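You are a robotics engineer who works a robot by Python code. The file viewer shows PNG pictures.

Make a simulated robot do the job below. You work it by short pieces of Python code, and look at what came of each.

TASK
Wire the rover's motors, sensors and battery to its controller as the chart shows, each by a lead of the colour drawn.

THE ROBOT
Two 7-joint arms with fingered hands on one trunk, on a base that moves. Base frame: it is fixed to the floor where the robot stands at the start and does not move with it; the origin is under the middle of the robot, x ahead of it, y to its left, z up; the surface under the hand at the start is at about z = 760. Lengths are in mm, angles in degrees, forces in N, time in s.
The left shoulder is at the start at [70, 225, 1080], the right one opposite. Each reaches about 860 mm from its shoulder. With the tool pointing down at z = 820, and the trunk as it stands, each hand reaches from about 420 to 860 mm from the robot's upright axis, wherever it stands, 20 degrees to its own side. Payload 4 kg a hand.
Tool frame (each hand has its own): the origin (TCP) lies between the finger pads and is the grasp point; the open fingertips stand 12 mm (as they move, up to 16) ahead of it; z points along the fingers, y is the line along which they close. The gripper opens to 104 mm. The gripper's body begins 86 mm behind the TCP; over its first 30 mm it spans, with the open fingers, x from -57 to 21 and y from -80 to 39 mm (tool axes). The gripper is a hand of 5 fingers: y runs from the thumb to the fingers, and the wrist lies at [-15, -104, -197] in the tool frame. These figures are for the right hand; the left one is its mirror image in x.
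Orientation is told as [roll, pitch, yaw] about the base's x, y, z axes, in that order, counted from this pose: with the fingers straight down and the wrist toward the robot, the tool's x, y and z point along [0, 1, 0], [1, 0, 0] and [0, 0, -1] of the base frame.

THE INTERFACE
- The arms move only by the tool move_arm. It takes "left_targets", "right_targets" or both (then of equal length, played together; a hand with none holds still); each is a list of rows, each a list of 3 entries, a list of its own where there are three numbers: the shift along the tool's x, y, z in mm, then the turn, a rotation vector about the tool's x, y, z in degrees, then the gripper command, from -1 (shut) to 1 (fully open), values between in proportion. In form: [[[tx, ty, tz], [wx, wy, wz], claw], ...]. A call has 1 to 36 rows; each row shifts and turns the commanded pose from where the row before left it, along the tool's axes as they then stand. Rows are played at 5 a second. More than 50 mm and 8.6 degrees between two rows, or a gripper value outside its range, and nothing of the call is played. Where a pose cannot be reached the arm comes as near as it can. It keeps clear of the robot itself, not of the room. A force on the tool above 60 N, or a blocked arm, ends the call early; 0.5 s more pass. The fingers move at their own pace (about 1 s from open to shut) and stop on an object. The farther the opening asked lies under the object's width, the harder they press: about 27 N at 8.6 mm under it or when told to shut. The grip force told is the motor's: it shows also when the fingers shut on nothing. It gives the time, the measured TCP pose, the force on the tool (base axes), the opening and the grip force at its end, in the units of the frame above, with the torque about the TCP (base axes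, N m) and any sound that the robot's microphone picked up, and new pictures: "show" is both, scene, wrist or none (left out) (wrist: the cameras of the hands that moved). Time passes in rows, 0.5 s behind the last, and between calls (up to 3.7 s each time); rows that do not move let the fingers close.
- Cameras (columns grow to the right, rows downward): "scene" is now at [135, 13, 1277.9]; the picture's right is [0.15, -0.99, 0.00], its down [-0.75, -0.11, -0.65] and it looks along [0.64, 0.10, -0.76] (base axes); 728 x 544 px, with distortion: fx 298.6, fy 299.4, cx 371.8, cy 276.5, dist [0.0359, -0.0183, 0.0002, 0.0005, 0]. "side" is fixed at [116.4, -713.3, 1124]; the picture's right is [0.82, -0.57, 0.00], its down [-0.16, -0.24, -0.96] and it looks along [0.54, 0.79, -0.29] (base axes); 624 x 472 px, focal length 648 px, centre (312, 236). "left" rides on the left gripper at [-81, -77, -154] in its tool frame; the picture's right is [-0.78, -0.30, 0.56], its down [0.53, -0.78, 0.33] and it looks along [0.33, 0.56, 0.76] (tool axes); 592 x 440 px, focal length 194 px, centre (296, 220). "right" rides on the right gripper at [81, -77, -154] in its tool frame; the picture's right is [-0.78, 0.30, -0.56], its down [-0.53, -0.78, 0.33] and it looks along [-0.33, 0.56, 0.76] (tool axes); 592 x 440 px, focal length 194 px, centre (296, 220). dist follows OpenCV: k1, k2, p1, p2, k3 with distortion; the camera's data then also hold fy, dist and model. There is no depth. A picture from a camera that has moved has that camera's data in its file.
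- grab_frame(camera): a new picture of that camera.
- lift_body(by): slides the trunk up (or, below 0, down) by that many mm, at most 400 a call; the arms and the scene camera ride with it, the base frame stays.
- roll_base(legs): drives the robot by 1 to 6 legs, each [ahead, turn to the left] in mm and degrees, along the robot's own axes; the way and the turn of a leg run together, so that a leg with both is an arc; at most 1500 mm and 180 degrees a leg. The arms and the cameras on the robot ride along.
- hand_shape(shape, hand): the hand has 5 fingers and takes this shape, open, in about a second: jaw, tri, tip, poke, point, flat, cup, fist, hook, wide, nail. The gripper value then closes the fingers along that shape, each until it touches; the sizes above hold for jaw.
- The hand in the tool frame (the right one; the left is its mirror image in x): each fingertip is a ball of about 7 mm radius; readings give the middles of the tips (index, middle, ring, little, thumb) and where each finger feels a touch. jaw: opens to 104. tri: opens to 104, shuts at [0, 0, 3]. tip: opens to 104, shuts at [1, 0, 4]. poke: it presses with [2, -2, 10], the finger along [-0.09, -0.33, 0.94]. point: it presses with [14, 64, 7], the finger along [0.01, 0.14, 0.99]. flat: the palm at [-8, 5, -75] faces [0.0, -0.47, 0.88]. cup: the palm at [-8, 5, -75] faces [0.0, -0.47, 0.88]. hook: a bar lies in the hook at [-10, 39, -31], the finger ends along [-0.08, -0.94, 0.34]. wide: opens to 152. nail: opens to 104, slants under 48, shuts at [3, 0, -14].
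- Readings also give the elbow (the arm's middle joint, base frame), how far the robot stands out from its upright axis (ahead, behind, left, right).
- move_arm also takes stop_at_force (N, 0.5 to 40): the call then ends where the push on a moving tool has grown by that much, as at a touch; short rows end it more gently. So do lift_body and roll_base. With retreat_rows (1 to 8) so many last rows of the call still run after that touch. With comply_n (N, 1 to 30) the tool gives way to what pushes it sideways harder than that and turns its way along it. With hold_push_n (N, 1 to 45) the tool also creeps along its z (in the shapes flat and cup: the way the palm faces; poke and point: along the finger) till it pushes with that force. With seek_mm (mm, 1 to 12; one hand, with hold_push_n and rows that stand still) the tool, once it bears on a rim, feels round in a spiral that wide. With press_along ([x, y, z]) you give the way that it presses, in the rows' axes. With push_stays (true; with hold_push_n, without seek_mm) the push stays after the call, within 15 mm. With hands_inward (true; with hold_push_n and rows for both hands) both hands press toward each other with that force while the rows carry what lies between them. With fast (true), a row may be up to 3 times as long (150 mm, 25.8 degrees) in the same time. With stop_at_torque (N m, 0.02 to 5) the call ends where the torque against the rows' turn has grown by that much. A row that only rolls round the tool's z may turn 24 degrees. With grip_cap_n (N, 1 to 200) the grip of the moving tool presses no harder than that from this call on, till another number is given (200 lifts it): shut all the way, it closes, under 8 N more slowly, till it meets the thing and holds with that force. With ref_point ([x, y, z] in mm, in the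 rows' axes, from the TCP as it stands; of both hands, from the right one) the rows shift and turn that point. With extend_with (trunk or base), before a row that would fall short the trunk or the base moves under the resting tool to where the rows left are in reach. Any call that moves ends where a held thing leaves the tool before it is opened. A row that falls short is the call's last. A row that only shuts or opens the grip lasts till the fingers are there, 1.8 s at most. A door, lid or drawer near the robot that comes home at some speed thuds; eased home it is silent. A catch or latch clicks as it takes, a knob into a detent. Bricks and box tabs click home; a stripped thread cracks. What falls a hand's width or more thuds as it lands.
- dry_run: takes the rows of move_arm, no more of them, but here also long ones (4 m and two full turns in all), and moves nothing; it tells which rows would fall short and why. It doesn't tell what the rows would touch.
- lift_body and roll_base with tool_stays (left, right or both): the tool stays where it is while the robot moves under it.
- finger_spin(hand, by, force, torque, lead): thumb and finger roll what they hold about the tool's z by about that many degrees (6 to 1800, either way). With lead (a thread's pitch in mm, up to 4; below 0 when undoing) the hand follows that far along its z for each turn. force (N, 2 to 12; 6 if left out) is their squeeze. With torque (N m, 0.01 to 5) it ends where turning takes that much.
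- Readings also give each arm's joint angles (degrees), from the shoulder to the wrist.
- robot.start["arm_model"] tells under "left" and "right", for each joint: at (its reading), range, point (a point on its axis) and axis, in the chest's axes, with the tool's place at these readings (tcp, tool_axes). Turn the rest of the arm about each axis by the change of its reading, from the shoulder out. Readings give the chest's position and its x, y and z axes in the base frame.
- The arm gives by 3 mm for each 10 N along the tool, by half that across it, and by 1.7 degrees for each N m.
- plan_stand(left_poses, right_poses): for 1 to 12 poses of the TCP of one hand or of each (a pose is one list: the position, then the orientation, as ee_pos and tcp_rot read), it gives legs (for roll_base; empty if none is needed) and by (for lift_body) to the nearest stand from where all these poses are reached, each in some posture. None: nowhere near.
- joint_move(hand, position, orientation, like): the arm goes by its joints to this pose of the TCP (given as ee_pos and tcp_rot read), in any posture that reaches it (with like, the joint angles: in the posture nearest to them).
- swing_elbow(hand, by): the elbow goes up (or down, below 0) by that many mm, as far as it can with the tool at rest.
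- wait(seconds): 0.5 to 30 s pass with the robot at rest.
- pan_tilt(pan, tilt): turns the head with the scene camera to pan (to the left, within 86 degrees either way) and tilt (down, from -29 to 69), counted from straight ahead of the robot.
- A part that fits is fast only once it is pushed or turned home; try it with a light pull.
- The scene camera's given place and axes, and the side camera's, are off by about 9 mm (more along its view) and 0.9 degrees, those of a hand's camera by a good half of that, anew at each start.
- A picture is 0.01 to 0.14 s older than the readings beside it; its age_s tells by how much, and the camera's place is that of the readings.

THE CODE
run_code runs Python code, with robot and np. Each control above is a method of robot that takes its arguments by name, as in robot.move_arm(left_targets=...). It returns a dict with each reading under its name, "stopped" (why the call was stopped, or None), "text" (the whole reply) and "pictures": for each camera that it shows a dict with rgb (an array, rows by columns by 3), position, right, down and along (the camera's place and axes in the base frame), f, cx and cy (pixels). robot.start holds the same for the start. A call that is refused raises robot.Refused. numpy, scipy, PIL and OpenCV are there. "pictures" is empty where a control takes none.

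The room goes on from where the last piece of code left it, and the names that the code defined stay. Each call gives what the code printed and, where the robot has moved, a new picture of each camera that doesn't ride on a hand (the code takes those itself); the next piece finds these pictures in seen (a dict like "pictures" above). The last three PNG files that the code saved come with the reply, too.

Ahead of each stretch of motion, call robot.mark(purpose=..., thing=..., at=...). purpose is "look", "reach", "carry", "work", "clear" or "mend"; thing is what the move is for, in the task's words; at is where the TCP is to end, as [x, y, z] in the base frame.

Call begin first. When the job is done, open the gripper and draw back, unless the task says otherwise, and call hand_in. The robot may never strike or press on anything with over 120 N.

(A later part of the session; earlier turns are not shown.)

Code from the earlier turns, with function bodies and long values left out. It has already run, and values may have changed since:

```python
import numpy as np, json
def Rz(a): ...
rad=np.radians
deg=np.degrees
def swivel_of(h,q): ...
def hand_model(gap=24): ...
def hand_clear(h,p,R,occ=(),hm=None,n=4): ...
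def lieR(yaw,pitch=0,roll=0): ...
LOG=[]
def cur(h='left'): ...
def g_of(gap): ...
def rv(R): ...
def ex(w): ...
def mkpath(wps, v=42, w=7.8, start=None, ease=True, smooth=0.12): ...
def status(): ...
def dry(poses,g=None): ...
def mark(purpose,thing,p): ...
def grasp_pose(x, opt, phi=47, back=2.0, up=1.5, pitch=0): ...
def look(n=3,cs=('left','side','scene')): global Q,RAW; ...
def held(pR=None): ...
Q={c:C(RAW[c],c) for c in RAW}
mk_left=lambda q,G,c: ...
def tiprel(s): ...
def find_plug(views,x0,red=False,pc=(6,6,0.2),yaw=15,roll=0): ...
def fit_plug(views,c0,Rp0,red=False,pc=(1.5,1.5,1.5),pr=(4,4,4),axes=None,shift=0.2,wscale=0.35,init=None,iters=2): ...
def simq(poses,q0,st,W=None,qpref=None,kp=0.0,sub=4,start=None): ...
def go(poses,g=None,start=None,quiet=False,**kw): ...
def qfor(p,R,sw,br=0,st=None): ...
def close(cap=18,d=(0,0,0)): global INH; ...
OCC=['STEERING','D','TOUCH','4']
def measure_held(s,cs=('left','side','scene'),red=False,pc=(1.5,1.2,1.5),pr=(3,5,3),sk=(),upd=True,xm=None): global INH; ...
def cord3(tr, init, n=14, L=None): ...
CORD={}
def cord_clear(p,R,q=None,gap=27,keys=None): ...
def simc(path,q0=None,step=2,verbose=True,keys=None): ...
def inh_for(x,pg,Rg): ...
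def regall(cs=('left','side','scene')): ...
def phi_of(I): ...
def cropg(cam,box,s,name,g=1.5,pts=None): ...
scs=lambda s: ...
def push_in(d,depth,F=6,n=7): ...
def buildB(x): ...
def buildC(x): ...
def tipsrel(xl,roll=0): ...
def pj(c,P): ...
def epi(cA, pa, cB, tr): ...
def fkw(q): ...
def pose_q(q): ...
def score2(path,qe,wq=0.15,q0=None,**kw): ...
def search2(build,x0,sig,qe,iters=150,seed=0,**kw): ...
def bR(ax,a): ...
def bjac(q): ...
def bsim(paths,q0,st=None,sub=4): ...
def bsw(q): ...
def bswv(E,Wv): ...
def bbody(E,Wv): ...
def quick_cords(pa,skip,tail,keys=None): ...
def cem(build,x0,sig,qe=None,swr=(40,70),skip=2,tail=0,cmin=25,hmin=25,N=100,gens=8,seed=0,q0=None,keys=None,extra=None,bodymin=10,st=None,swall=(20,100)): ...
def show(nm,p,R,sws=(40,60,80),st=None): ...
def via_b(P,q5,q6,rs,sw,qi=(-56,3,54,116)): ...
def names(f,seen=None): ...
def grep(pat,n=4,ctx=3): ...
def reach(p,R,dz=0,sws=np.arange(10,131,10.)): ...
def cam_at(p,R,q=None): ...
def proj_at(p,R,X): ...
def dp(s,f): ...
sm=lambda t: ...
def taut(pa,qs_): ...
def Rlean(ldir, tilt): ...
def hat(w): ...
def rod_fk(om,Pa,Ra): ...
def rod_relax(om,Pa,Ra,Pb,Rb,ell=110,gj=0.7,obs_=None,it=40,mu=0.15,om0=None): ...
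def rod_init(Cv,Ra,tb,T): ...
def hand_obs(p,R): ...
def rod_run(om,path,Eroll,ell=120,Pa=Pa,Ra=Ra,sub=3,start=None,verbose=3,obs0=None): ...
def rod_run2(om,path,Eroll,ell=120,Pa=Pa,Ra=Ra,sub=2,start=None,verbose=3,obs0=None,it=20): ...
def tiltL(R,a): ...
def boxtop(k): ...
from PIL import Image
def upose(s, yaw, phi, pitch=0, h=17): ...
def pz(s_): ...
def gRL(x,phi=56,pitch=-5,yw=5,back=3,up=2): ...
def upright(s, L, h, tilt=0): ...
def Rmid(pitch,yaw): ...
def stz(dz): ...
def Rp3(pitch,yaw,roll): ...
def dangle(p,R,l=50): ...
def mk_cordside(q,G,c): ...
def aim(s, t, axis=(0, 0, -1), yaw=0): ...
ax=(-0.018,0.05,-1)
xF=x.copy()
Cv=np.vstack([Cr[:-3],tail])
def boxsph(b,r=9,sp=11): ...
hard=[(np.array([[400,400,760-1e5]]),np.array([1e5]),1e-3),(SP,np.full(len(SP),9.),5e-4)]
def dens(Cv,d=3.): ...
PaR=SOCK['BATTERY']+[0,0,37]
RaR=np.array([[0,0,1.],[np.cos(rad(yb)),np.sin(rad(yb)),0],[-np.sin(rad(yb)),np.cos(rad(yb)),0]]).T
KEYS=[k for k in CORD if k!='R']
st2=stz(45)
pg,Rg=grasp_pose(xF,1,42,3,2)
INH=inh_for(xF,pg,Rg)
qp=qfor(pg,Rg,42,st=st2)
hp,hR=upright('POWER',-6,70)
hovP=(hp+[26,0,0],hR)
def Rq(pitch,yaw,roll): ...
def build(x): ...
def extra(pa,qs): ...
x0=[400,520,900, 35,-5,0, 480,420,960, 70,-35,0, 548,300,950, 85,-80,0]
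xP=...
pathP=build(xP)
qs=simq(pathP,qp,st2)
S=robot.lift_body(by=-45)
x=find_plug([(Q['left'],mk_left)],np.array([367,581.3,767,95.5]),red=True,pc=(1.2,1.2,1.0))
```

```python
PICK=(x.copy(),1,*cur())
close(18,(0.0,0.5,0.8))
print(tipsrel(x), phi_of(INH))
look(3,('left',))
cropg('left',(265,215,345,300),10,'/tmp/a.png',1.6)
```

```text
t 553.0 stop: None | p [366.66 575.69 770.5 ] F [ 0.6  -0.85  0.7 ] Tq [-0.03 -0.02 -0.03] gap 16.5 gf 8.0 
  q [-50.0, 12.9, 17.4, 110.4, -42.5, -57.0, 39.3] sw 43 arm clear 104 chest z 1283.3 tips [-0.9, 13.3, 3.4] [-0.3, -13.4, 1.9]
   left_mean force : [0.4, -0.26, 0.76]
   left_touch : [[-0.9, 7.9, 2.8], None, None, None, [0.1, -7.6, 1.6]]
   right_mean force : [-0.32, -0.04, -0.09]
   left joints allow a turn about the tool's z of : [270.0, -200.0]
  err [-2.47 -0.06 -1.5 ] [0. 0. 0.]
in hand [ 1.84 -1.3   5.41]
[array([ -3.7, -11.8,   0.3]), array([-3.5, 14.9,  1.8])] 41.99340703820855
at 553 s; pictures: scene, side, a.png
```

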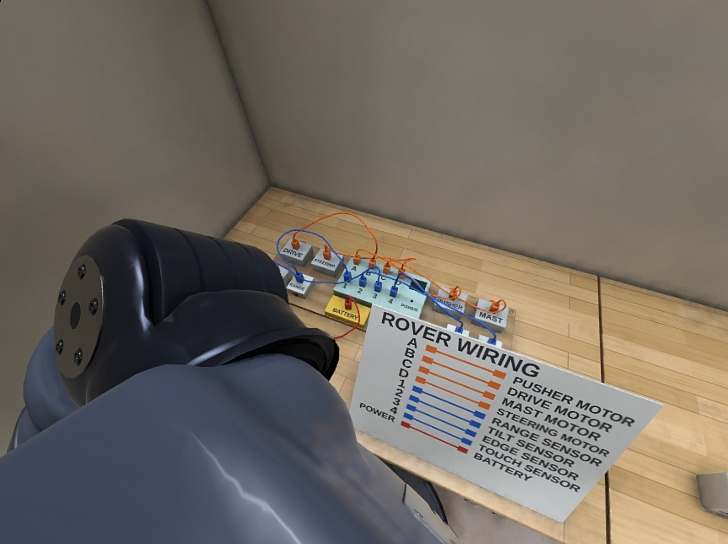

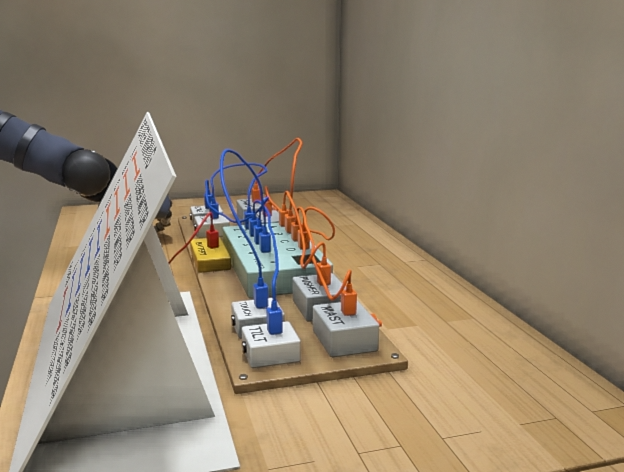

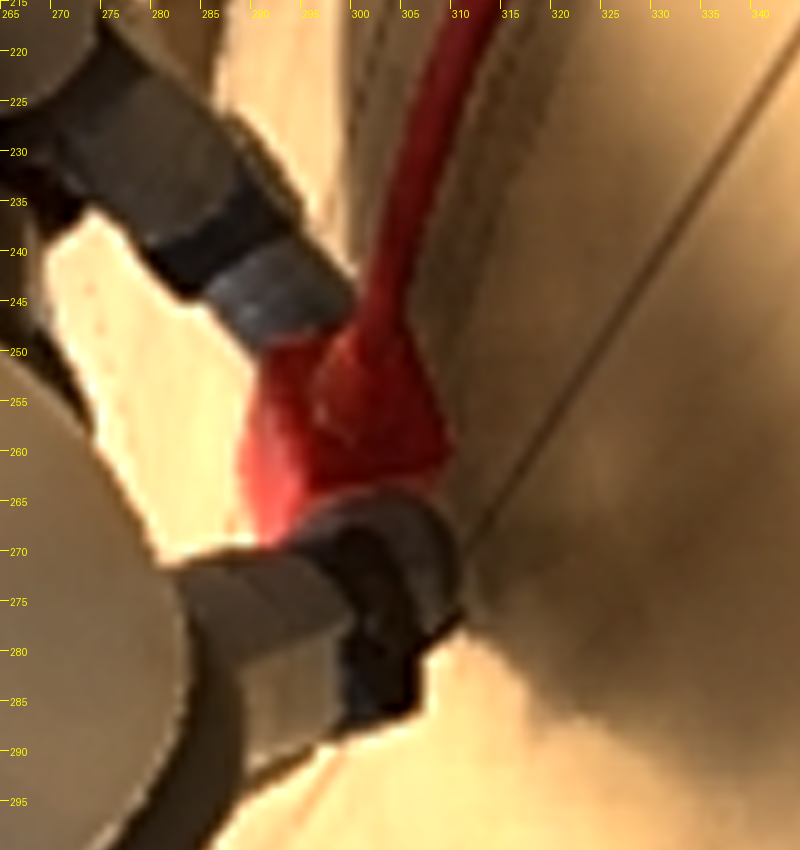

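```python
INH=(INH[0]*[1,0,1]+[0,-0.3,0],INH[1]); pg,Rg=cur(); xF=x.copy()
hp,hR=upright('POWER',-6,66,tilt=6); hovP=(hp+[30,0,0],hR); print(hovP[0],held(hovP)[1][:,0],cord_clear(*hovP,None,12,KEYS)[:3])
xP=cem(build,xP,[15,15,15,8,8,8]*3,qe=[0,0,0,0,115],swr=(52,75),skip=2,tail=0,cmin=20,hmin=28,N=160,gens=10,keys=KEYS,extra=extra,swall=(25,100))
pathP=build(xP); qs=simc(pathP,step=2,keys=KEYS)
CS=np.vstack([dens(CORD[k],4) for k in KEYS]); obsR=hard+[(CS,np.full(len(CS),5.),4e-5)]
Rb=held()[1]; Pb=held()[0]-Rb[:,0]*23
outs={}
for ell,T in ((95,-128),(95,-38),(110,52)):
    om,P,Rr=rod_init(Cv,RaR,Rb[:,0],T); Er=Rb.T@Rr
    om,P,fe=rod_relax(om,PaR,RaR,Pb,Rr,ell,obs_=hard,it=60)
    out,hmin,smin,fmax=rod_run2(om,pathP,Er,ell,PaR,RaR,verbose=4,obs0=obsR); outs[ell,T]=(out,Er); print('==',ell,T,'hand',round(hmin),'self',round(smin),'F',round(fmax,1))
import matplotlib; matplotlib.use('Agg'); import matplotlib.pyplot as plt
fig,ax=plt.subplots(2,3,figsize=(16,10))
for j,(key,(out,Er)) in enumerate(outs.items()):
    for k in KEYS: ax[0,j].plot(-CORD[k][:,1],CORD[k][:,0],c='b' if k in '1234' else 'orange',lw=1); ax[1,j].plot(-CORD[k][:,1],CORD[k][:,2],c='b' if k in '1234' else 'orange',lw=1)
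    for i in list(range(0,len(out),3))+[len(out)-1]:
        P=out[i][1]; cl=plt.cm.Reds(0.3+0.7*i/len(out)); ax[0,j].plot(-P[:,1],P[:,0],c=cl); ax[1,j].plot(-P[:,1],P[:,2],c=cl)
    ax[0,j].set_title(str(key)); [a.set_aspect('equal') for a in ax[:,j]]
plt.tight_layout(); plt.savefig('/tmp/a.png',dpi=80)
```

```text
[557.02 218.73 897.14] [ 0.1  -0.01 -0.99] [(28, '2', 'tips'), (30, 'D', 'fingers'), (33, '4', 'tips')]
19.8 {'n': 19, 'jm': 8, 'sw': 51, 'swr': (45, 72), 'room': 86, 'body': 52, 'cord': 27, 'hand': 47, 'dq': 14, 'q': [35.0, 44.0, -31.0, 61.0, 100.0, -100.0, -57.0]} [394. 503. 855.  17.  -8.  15. 510. 389. 948.  42. -31.  24. 571. 306. 981.  70. -70.   5.]
n=19 room 86@18 body 47 joint 8(j1)@2 hand (33.4, 'fingers', 'table')@0 max dq 14 end sw 51 [  35.   43.  -30.   61.  100. -100.  -57.]
cords (27, '4', 'tips') @ 17
  0 [367. 574. 796.] sw 45 [-53.  13.  19. 116. -40. -59.  37.] (33.4, 'fingers', 'table') (59, '3', 'palm')
  2 [377. 541. 835.] sw 55 [-58.  22.  23. 128. -16. -65.  26.] (58.1, 'tips', 'RANGE_m') (57, '3', 'curled')
  4 [402. 491. 865.] sw 60 [-58.  33.  28. 134.   9. -71.  18.] (59.6, 'tips', 'RANGE_m') (48, '3', 'tips')
  6 [451. 443. 907.] sw 63 [-54.  46.  35. 133.  36. -73.  11.] (61.9, 'cam', 'chart') (60, '1', 'curled')
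  8 [503. 397. 943.] sw 64 [-45.  59.  37. 125.  60. -72.   1.] (80.3, 'tips', 'plug1') (53, '1', 'tips')
  10 [538. 360. 964.] sw 67 [-36.  67.  31. 114.  82. -68. -12.] (103.4, 'tips', 'plug2') (43, 'B', 'curled')
  12 [565. 327. 978.] sw 72 [-18.  75.  12. 100. 104. -65. -29.] (119.5, 'tips', 'plugC') (51, 'B', 'tips')
  14 [571. 290. 977.] sw 62 [ 10.  67. -10.  89. 109. -78. -39.] (119.8, 'tips', 'plugD') (58, 'B', 'tips')
  16 [567. 250. 940.] sw 54 [ 27.  53. -23.  74. 104. -93. -48.] (84.4, 'tips', 'plugD') (38, '4', 'tips')
  18 [557. 219. 897.] sw 51 [  35.   43.  -30.   61.  100. -100.  -57.] (52.5, 'tips', 'plugD') (27, '2', 'tips')
  18 [557. 219. 897.] sw 51 [  35.   43.  -30.   61.  100. -100.  -57.] (52.5, 'tips', 'plugD') (27, '2', 'tips')
0 [367. 574. 796.] twist -188.0 F 0.5 hand 28 self 56 tool y [ -2. -12. -24.] [[395.0, 342.0, 862.0], [353.0, 379.0, 795.0], [365.0, 466.0, 775.0]]
4 [402. 491. 865.] twist -129.0 F 0.8 hand 31 self 58 tool y [ 3.  5. 10.] [[442.0, 303.0, 883.0], [381.0, 301.0, 833.0], [382.0, 388.0, 844.0]]
8 [503. 397. 943.] twist -175.0 F 0.4 hand 22 self 58 tool y [ 18.  59. 101.] [[526.0, 368.0, 889.0], [581.0, 314.0, 926.0], [520.0, 306.0, 978.0]]
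12 [565. 327. 978.] twist -171.0 F 0.7 hand 5 self 53 tool y [26. 56. 53.] [[522.0, 353.0, 894.0], [599.0, 318.0, 932.0], [608.0, 282.0, 1009.0]]
16 [567. 250. 940.] twist 137.0 F 0.4 hand 25 self 61 tool y [ -9. -40. -81.] [[467.0, 380.0, 922.0], [488.0, 363.0, 1009.0], [530.0, 289.0, 1029.0]]
18 [557. 219. 897.] twist 132.0 F 0.5 hand 25 self 61 tool y [ -6. -30. -68.] [[474.0, 372.0, 923.0], [505.0, 337.0, 999.0], [537.0, 255.0, 996.0]]
== 95 -128 hand 5 self 53 F 0.9
0 [367. 574. 796.] twist -106.0 F 0.5 hand 27 self 57 tool y [ -4. -17. -31.] [[395.0, 347.0, 867.0], [346.0, 381.0, 803.0], [360.0, 466.0, 777.0]]
4 [402. 491. 865.] twist -67.0 F 0.8 hand 30 self 58 tool y [-2. -8. -9.] [[438.0, 307.0, 888.0], [367.0, 301.0, 852.0], [371.0, 388.0, 853.0]]
8 [503. 397. 943.] twist -124.0 F 0.3 hand 23 self 58 tool y [14. 49. 95.] [[525.0, 344.0, 886.0], [562.0, 279.0, 928.0], [505.0, 301.0, 981.0]]
12 [565. 327. 978.] twist -199.0 F 0.4 hand 21 self 57 tool y [24. 66. 84.] [[512.0, 325.0, 889.0], [558.0, 253.0, 923.0], [556.0, 245.0, 1007.0]]
16 [567. 250. 940.] twist -217.0 F 0.5 hand 19 self 54 tool y [28. 65. 63.] [[501.0, 306.0, 880.0], [529.0, 219.0, 892.0], [542.0, 184.0, 968.0]]
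18 [557. 219. 897.] twist -230.0 F 0.4 hand 20 self 54 tool y [27. 63. 56.] [[495.0, 299.0, 869.0], [509.0, 208.0, 862.0], [521.0, 161.0, 929.0]]
== 95 -38 hand 19 self 54 F 0.8
0 [367. 574. 796.] twist -38.0 F 0.6 hand 12 self 59 tool y [ -7. -25. -42.] [[401.0, 356.0, 888.0], [337.0, 389.0, 840.0], [351.0, 466.0, 794.0]]
4 [402. 491. 865.] twist -22.0 F 0.9 hand 26 self 58 tool y [ -8. -25. -33.] [[448.0, 321.0, 908.0], [367.0, 310.0, 920.0], [363.0, 391.0, 889.0]]
8 [503. 397. 943.] twist -95.0 F 0.4 hand 25 self 58 tool y [ 7. 30. 70.] [[505.0, 317.0, 891.0], [524.0, 253.0, 947.0], [488.0, 305.0, 997.0]]
12 [565. 327. 978.] twist -191.0 F 0.3 hand 25 self 59 tool y [15. 45. 64.] [[483.0, 309.0, 897.0], [501.0, 234.0, 947.0], [525.0, 251.0, 1025.0]]
16 [567. 250. 940.] twist -254.0 F 0.4 hand 25 self 59 tool y [14. 39. 46.] [[462.0, 304.0, 895.0], [456.0, 222.0, 937.0], [506.0, 209.0, 1003.0]]
18 [557. 219. 897.] twist -306.0 F 0.4 hand 25 self 59 tool y [11. 30. 34.] [[447.0, 307.0, 896.0], [434.0, 227.0, 940.0], [501.0, 199.0, 980.0]]
== 110 52 hand 11 self 57 F 0.9
Traceback (most recent call last):
  File "code428", line 12, in <module>
    import matplotlib; matplotlib.use('Agg'); import matplotlib.pyplot as plt
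    ^^^^^^^^^^^^^^^^^
ModuleNotFoundError: No module named 'matplotlib'
at 553 s; pictures: none, as the robot has not moved
```

```python
dry(pathP)
mark('carry','red lead to POWER',hovP[0])
part=mkpath([pathP[i] for i in (0,2,4,6,8,10)],v=42,w=7.8)
go(part)
look(3)
Image.fromarray(RAW['left']['rgb'].astype('uint8')).resize((1184,880),Image.LANCZOS).save('/tmp/l.png')
```

```text
every row is in reach
t 555.9 stop: None | p [540.19 361.99 965.1 ] F [-0.98  0.09  0.2 ] Tq [ 0.01 -0.03 -0.03] gap 14.9 gf 8.0 
  q [-26.0, 59.5, 28.7, 113.4, 77.0, -77.1, -14.2] sw 56 arm clear 181 chest z 1283.2 tips [-1.3, 11.8, 2.9] [-0.3, -13.4, 1.9]
   left_touch : [[-1.3, 7.7, 2.4], None, None, None, [0.9, -8.4, 2.8]]
   left joints allow a turn about the tool's z of : [170.0, -100.0]
  err [2.45 1.93 1.35] [-0.1  -0.04 -0.  ]
at 556 s; pictures: scene, side, l.png
```

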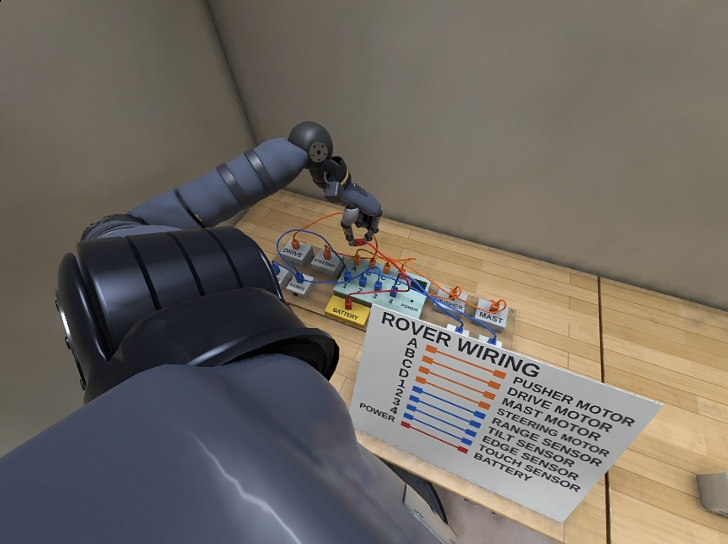

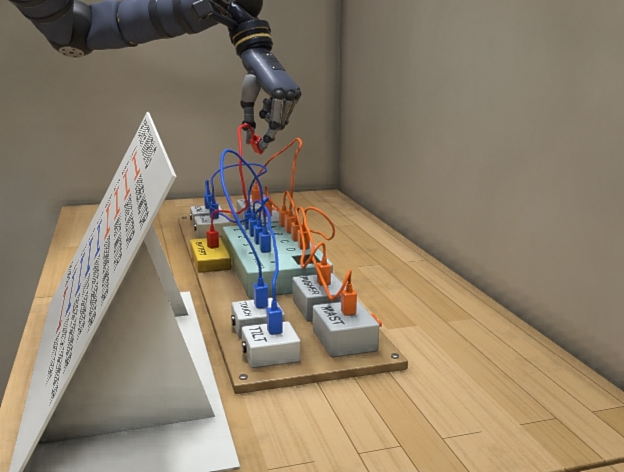

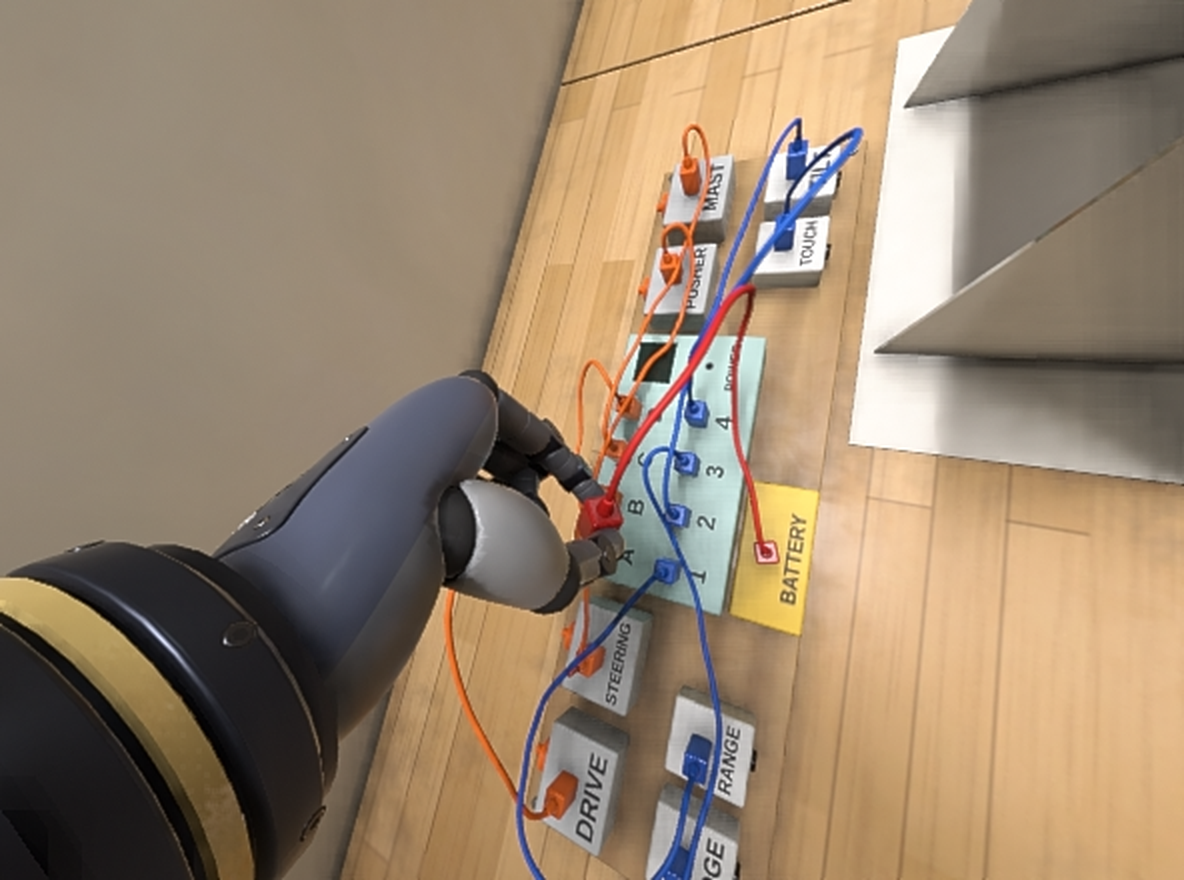

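```python
look(5); regall()
cropg('side',(195,110,305,255),7,'/tmp/a.png',1.3)
cropg('scene',(330,220,440,320),9,'/tmp/b.png',1.3)
cropg('left',(285,120,405,300),5.5,'/tmp/c.png',1.1)
```

```text
no sockets
at 556 s; pictures: a.png, b.png, c.png
```

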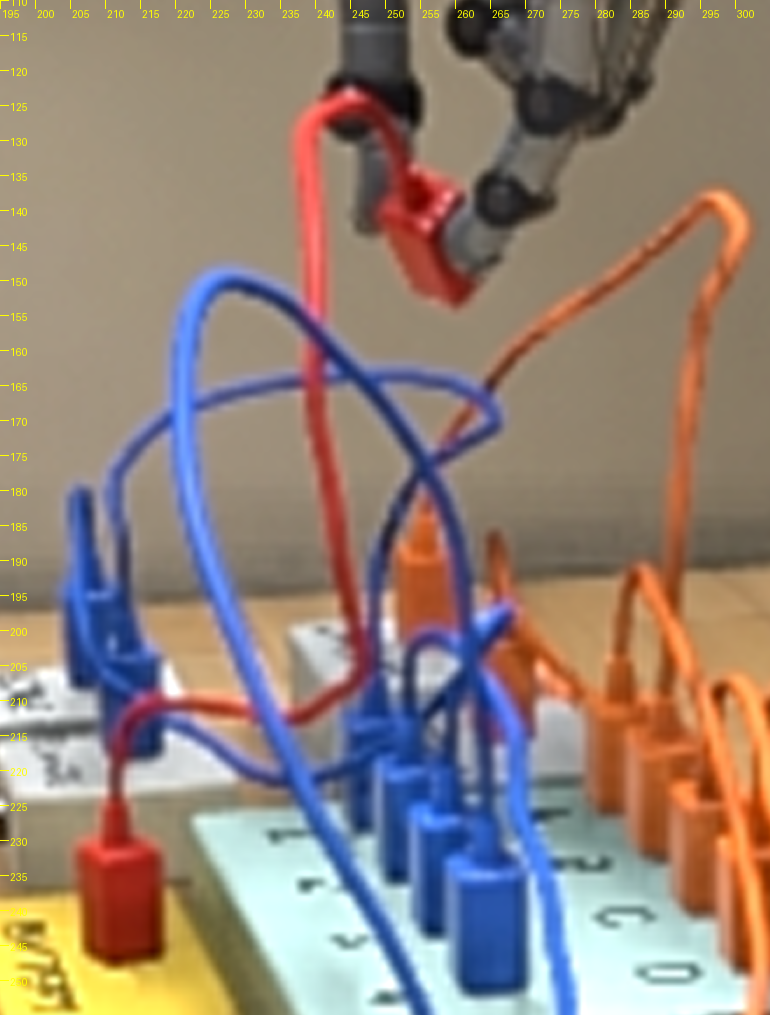

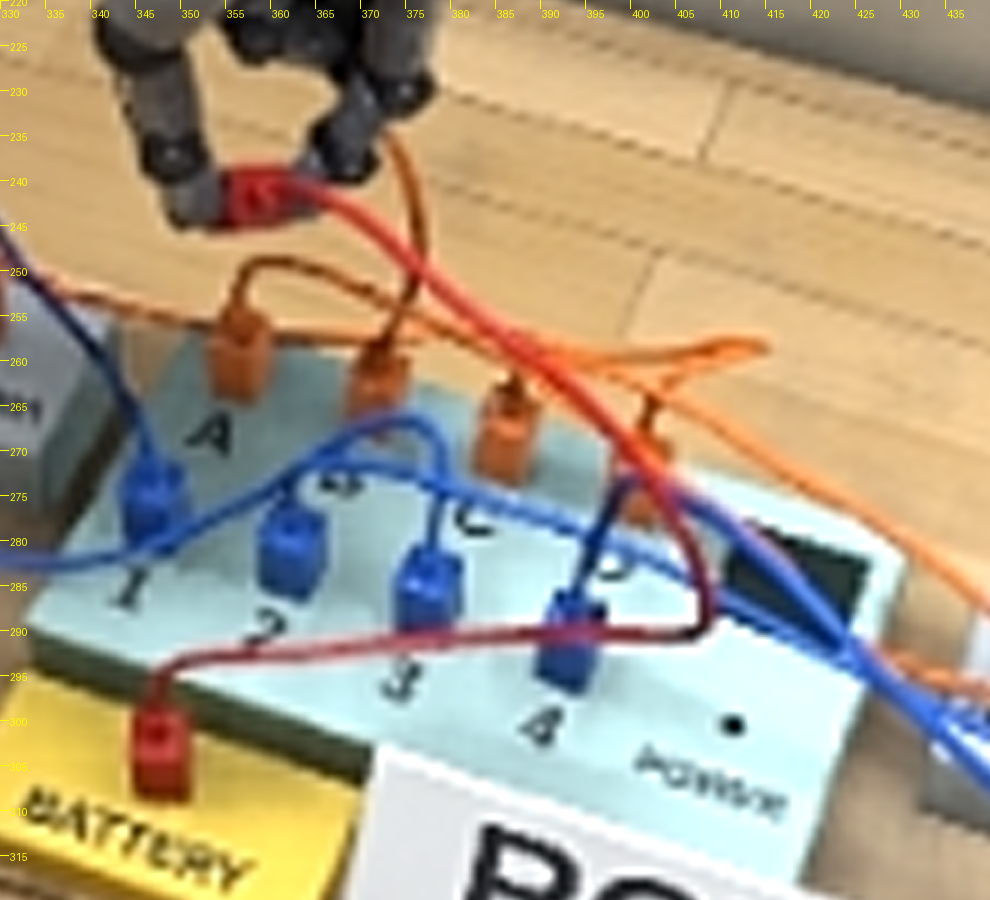

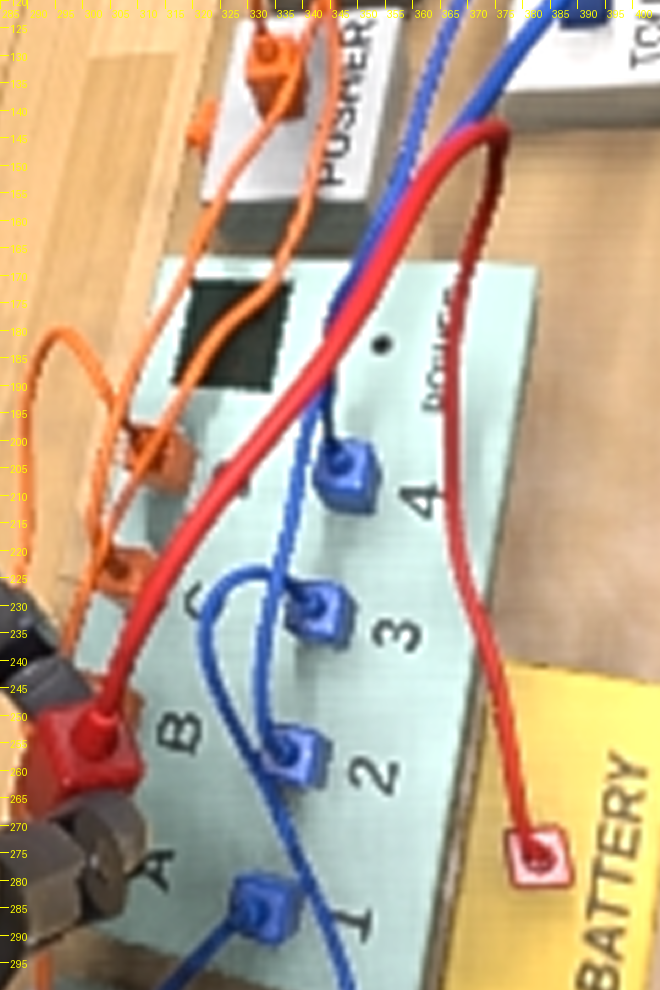

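```python
sideR=[(211,222),(212.5,214),(218,210.5),(227,211),(236,212.5),(243,210),(247,205),(245,195),(242,180),(240,165),(240,150),(239,138),(239,128),(244,124),(249,127),(252,133)]
sceneR=[(347,298),(350,294),(360,292.7),(372,291.7),(385,290.6),(398,290.5),(406,290.3),(408.7,287),(406,279),(400,270),(392,262),(383,255),(374,247),(367,242),(361,240.5)]
leftR=[(381,272),(378,255),(373,235),(368,218),(367,195),(368,178),(372,162),(376,148),(374,142),(367,147),(358,160),(350,175),(340,191),(327,206),(316,220),(308,235),(303,248)]
c_,Rp_=held(); Pb=c_-Rp_[:,0]*23
Cn=cord3([(Q['side'],sideR),(Q['scene'],sceneR),(Q['left'],leftR)],[PaR,[465,352,856],[485,310,860],[500,265,870],[498,240,920],[495,255,970],[510,310,992],Pb],16)
print(dens(Cn,25).round().astype(int).tolist()); print('to 4:',np.linalg.norm(Cn[:,None]-CORD['4'],axis=-1).min())
print(dens(CORD['4'],25).round().astype(int).tolist())
CS=np.vstack([dens(CORD[k],3) for k in KEYS]); obsR=hard+[(CS,np.full(len(CS),7.),1.5e-4)]
best=[]
for ell in (70,90):
    for T in (-360,-270,-180,-90,0):
        om,P0_,Rr=rod_init(Cn,RaR,Rp_[:,0],T)
        om2,P2,fe=rod_relax(om,PaR,RaR,Pb,Rr,ell,obs_=hard,it=150); dv=np.linalg.norm(P2-P0_,axis=1).max(); best.append((dv,ell,T,om2,Rp_.T@Rr,om))
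        print(ell,T,round(dv),P2[[6,12,18]].round().tolist())
print(P0_[[6,12,18]].round().tolist())
```

```text
cord length 374 cost 8.0
[[462, 363, 831], [465, 357, 854], [472, 335, 862], [481, 312, 866], [491, 289, 869], [495, 266, 878], [497, 244, 889], [493, 227, 907], [489, 226, 931], [488, 234, 954], [491, 250, 973], [494, 269, 988], [499, 293, 995], [510, 315, 997], [522, 333, 986]]
to 4: 9.307082461226495
[[528, 268, 849], [527, 266, 874], [526, 261, 898], [523, 254, 922], [511, 246, 943], [498, 235, 960], [484, 219, 974], [470, 200, 980], [459, 178, 974], [454, 158, 961], [453, 139, 945], [455, 122, 927], [461, 108, 907], [468, 94, 888], [478, 90, 866], [485, 94, 842]]
70 -360 89 [[532.0, 348.0, 859.0], [552.0, 266.0, 868.0], [545.0, 260.0, 955.0]]
70 -270 125 [[535.0, 359.0, 865.0], [587.0, 294.0, 881.0], [547.0, 272.0, 956.0]]
70 -180 90 [[531.0, 337.0, 861.0], [564.0, 263.0, 883.0], [534.0, 272.0, 965.0]]
70 -90 62 [[515.0, 311.0, 860.0], [545.0, 240.0, 892.0], [529.0, 269.0, 973.0]]
70 0 40 [[480.0, 291.0, 862.0], [517.0, 225.0, 899.0], [523.0, 268.0, 976.0]]
90 -360 133 [[526.0, 360.0, 887.0], [593.0, 309.0, 918.0], [566.0, 284.0, 992.0]]
90 -270 100 [[524.0, 341.0, 884.0], [576.0, 276.0, 916.0], [547.0, 273.0, 993.0]]
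90 -180 62 [[512.0, 319.0, 883.0], [549.0, 247.0, 921.0], [531.0, 270.0, 999.0]]
90 -90 28 [[485.0, 301.0, 885.0], [506.0, 230.0, 933.0], [514.0, 271.0, 1006.0]]
90 0 52 [[453.0, 301.0, 891.0], [462.0, 233.0, 947.0], [500.0, 276.0, 1009.0]]
[[489.0, 295.0, 868.0], [491.0, 225.0, 918.0], [495.0, 274.0, 991.0]]
at 556 s; pictures: none, as the robot has not moved
```

```python
rest=mkpath([pathP[i] for i in (12,14,16)]+[hovP],v=34,w=7); qs=simc(rest,step=2,keys=KEYS); dry(rest)
pin=aim('POWER',(0,0,4)); 
tailp=mkpath([(upright('POWER',-6,20)[0]+[14,0,0],upright('POWER',-6,20)[1]),upright('POWER',-6,12),upright('POWER',-6,0)],start=hovP,v=15)
for dv,ell,T,om2,Er,om_ in best:
    if (ell,T) in ((90,-90),(70,0)):
        for om0 in (None,):
            out,hmin,smin,fmax=rod_run2(om2,rest+tailp,Er,ell,PaR,RaR,sub=3,verbose=3,obs0=obsR); print('==',ell,T,'hand',round(hmin),'self',round(smin),'F',round(fmax,1)); print(out[-1][1][::2].round().astype(int).tolist())
```

```text
n=10 room 86@9 body 105 joint 12(j6)@9 hand (52.5, 'tips', 'plugD')@9 max dq 9 end sw 44 [  33.   40.  -23.   61.   94. -103.  -57.]
cords (27, '4', 'tips') @ 8
  0 [548. 354. 970.] sw 56 [-23.  61.  26. 110.  81. -77. -17.] (111.7, 'tips', 'plugB') (41, 'B', 'tips')
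  2 [566. 325. 978.] sw 55 [ -9.  63.  15. 100.  94. -78. -28.] (119.5, 'tips', 'plugC') (51, 'B', 'tips')
  4 [571. 293. 977.] sw 51 [  7.  59.   1.  90. 100. -86. -36.] (119.9, 'tips', 'plugD') (56, 'B', 'tips')
  6 [569. 261. 953.] sw 47 [ 21.  52. -11.  79.  99. -95. -44.] (97.7, 'tips', 'plugD') (46, '4', 'tips')
  8 [560. 227. 909.] sw 44 [  31.   43.  -21.   65.   95. -102.  -54.] (58.9, 'tips', 'plugD') (27, '4', 'tips')
  9 [557. 219. 897.] sw 44 [  33.   40.  -23.   61.   94. -103.  -57.] (52.5, 'tips', 'plugD') (27, '2', 'tips')
every row is in reach
0 [548. 354. 970.] twist -29.0 F 0.4 hand 24 self 56 tool y [23. 60. 90.] [[482.0, 292.0, 865.0], [518.0, 224.0, 901.0], [527.0, 263.0, 980.0]]
3 [569. 309. 978.] twist -37.0 F 0.5 hand 26 self 56 tool y [23. 55. 72.] [[480.0, 293.0, 872.0], [508.0, 217.0, 907.0], [529.0, 234.0, 991.0]]
6 [569. 261. 953.] twist -39.0 F 0.5 hand 23 self 54 tool y [28. 58. 67.] [[475.0, 291.0, 867.0], [495.0, 205.0, 886.0], [520.0, 198.0, 969.0]]
9 [557. 219. 897.] twist -43.0 F 0.5 hand 20 self 52 tool y [37. 62. 56.] [[468.0, 289.0, 849.0], [493.0, 204.0, 831.0], [506.0, 163.0, 906.0]]
12 [550. 218. 862.] twist -84.0 F 0.5 hand 16 self 55 tool y [38. 67. 66.] [[451.0, 289.0, 856.0], [438.0, 199.0, 847.0], [499.0, 159.0, 893.0]]
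15 [530. 218. 838.] twist -88.0 F 0.4 hand 14 self 55 tool y [42. 71. 66.] [[444.0, 289.0, 853.0], [424.0, 202.0, 834.0], [485.0, 154.0, 867.0]]
16 [530. 218. 831.] twist -90.0 F 0.4 hand 13 self 55 tool y [40. 70. 66.] [[445.0, 289.0, 851.0], [425.0, 203.0, 830.0], [486.0, 155.0, 860.0]]
== 70 0 hand 13 self 52 F 0.5
[[462, 363, 831], [461, 347, 856], [455, 317, 860], [445, 289, 851], [433, 262, 841], [425, 233, 832], [425, 203, 830], [437, 175, 834], [460, 157, 845], [486, 155, 860], [510, 169, 873], [527, 194, 874], [531, 214, 851]]
0 [548. 354. 970.] twist -103.0 F 0.2 hand 24 self 59 tool y [15. 47. 76.] [[483.0, 302.0, 887.0], [504.0, 229.0, 935.0], [519.0, 266.0, 1009.0]]
3 [569. 309. 978.] twist -140.0 F 0.3 hand 26 self 59 tool y [16. 44. 59.] [[473.0, 303.0, 893.0], [486.0, 227.0, 941.0], [519.0, 240.0, 1019.0]]
6 [569. 261. 953.] twist -166.0 F 0.3 hand 26 self 58 tool y [17. 44. 53.] [[463.0, 300.0, 890.0], [464.0, 217.0, 929.0], [507.0, 211.0, 1002.0]]
9 [557. 219. 897.] twist -201.0 F 0.3 hand 24 self 58 tool y [18. 46. 52.] [[450.0, 297.0, 883.0], [439.0, 209.0, 905.0], [496.0, 183.0, 961.0]]
12 [550. 218. 862.] twist -218.0 F 0.3 hand 23 self 58 tool y [18. 47. 55.] [[445.0, 297.0, 880.0], [434.0, 207.0, 894.0], [499.0, 180.0, 935.0]]
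15 [530. 218. 838.] twist -232.0 F 0.4 hand 23 self 58 tool y [18. 48. 56.] [[437.0, 298.0, 876.0], [418.0, 209.0, 882.0], [485.0, 179.0, 915.0]]
16 [530. 218. 831.] twist -241.0 F 0.3 hand 23 self 58 tool y [17. 47. 55.] [[436.0, 299.0, 877.0], [417.0, 210.0, 884.0], [487.0, 180.0, 911.0]]
== 90 -90 hand 23 self 58 F 0.4
[[462, 363, 831], [458, 352, 859], [448, 327, 874], [436, 299, 877], [424, 270, 876], [416, 240, 877], [417, 210, 884], [431, 185, 896], [457, 174, 908], [487, 180, 911], [511, 196, 901], [525, 212, 879], [528, 219, 849]]
at 556 s; pictures: scene, side
```

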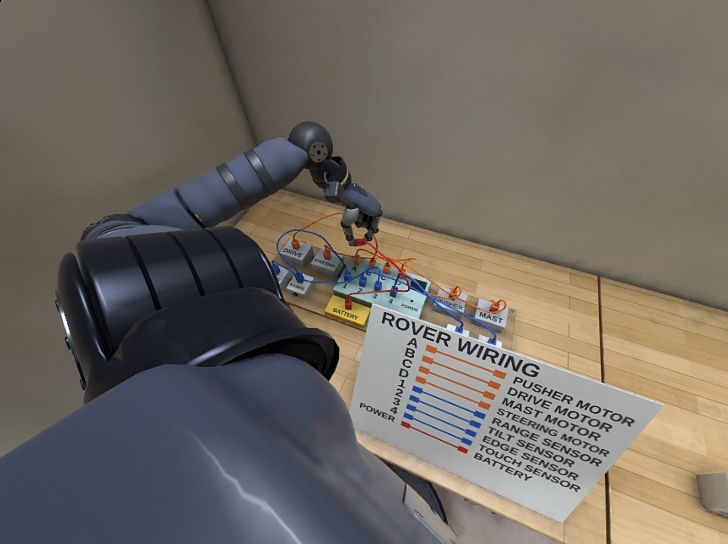

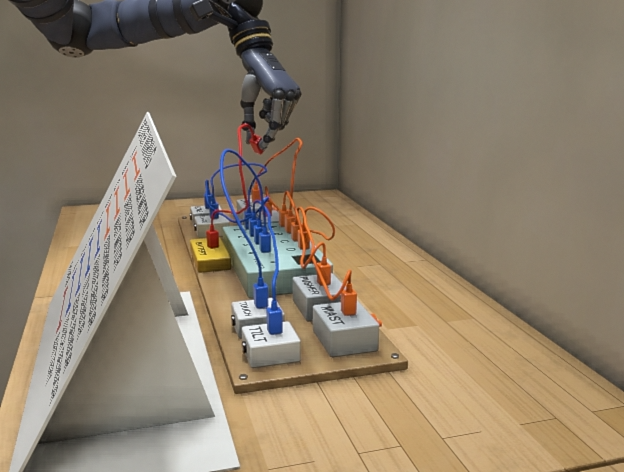

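```python
go(rest)
look(5)
Image.fromarray(RAW['left']['rgb'].astype('uint8')).resize((1184,880),Image.LANCZOS).save('/tmp/l.png')
cropg('side',(190,130,360,320),5.5,'/tmp/a.png',1.2)
```

```text
t 558.5 stop: None | p [556.04 217.77 897.4 ] F [0.09 0.35 0.2 ] Tq [ 0.03 -0.01 -0.02] gap 14.8 gf 7.6 
  q [32.6, 40.4, -23.0, 61.1, 94.5, -103.1, -56.8] sw 44 arm clear 87 chest z 1283.3 tips [-1.3, 11.8, 2.9] [-0.5, -13.2, 1.5]
   left_touch : [[-1.5, 8.3, 3.3], None, None, None, [-1.0, -8.0, 2.1]]
   left joints allow a turn about the tool's z of : [30.0, -220.0]
  err [-0.98 -0.96  0.26] [-0.34  0.05  0.07]
at 559 s; pictures: scene, side, l.png, a.png
```

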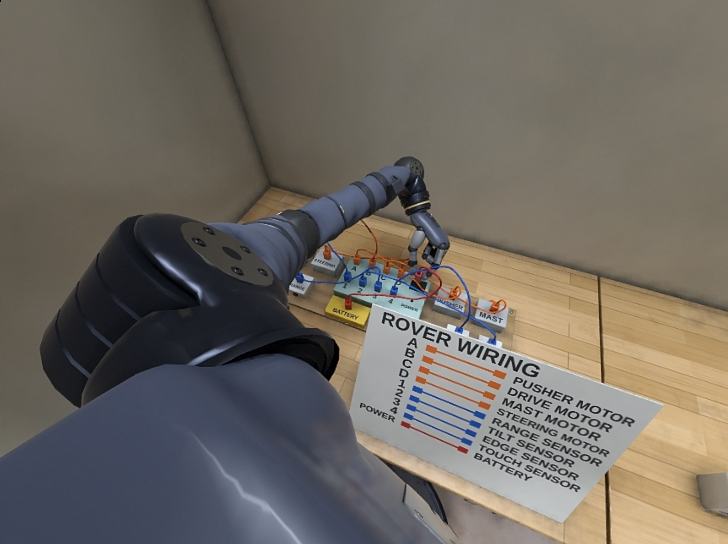

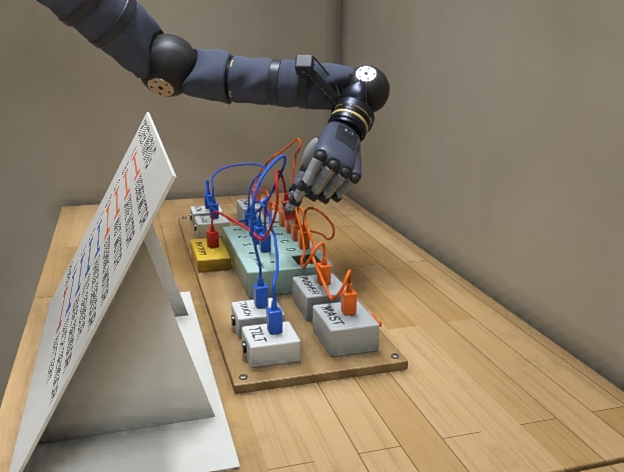

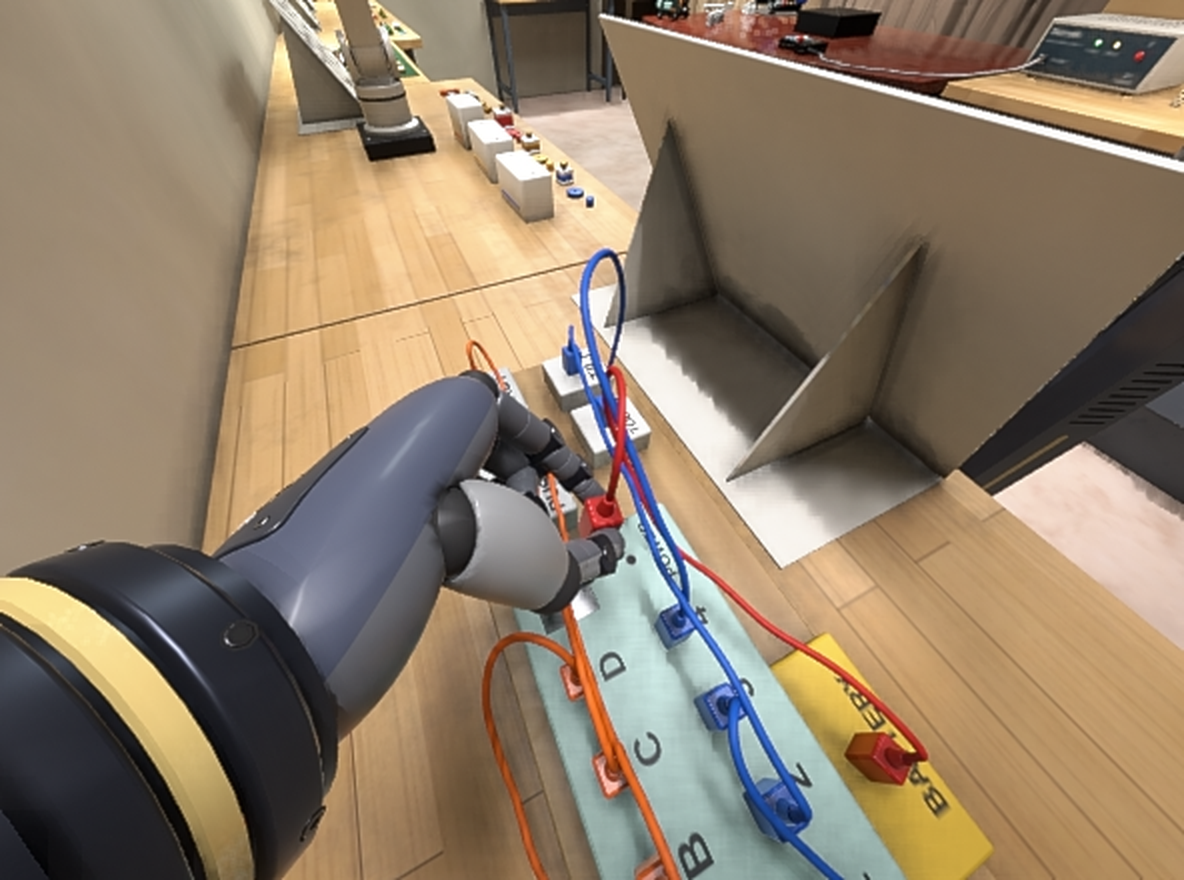

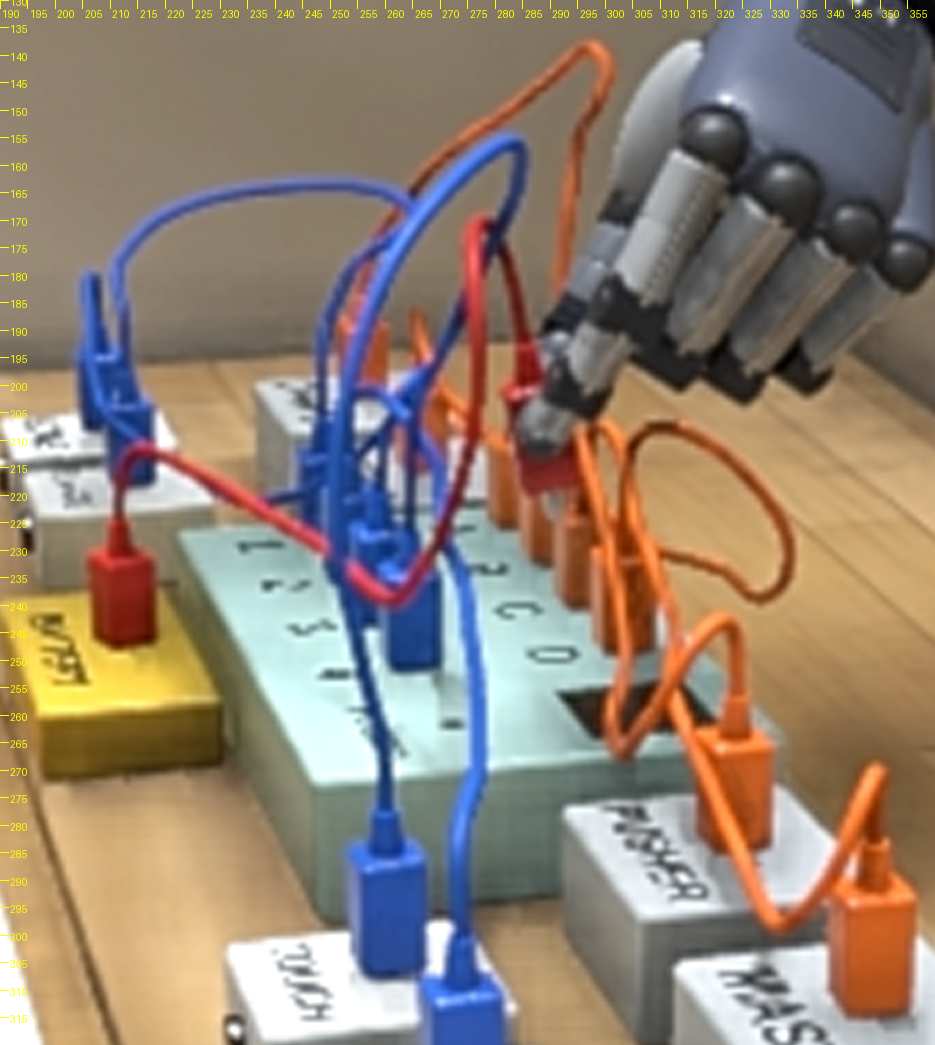

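```python
look(8); regall()
measure_held('POWER',cs=('left','side','scene'),red=True,pc=(2.5,2.5,2.5),pr=(6,6,6))
print(fit_plug.cost,tiprel('POWER'),held()[1][:,0],phi_of(INH))
cropg('left',(270,115,370,335),4.5,'/tmp/b.png',1.1)
cropg('scene',(380,240,490,340),9,'/tmp/c.png',1.3)
```

```text
no sockets
no sockets
no sockets
no sockets
no sockets
shift [-2.47 -0.19 -3.68] turn [-3.47 -1.83  2.53] tip-sock [27.28 -2.57 53.73] in hand [2.05 0.12 9.83]
238.75475450633263 [27.28 -2.57 53.73] [ 0.14 -0.07 -0.99] 44.3634970990665
at 559 s; pictures: a.png, b.png, c.png
```

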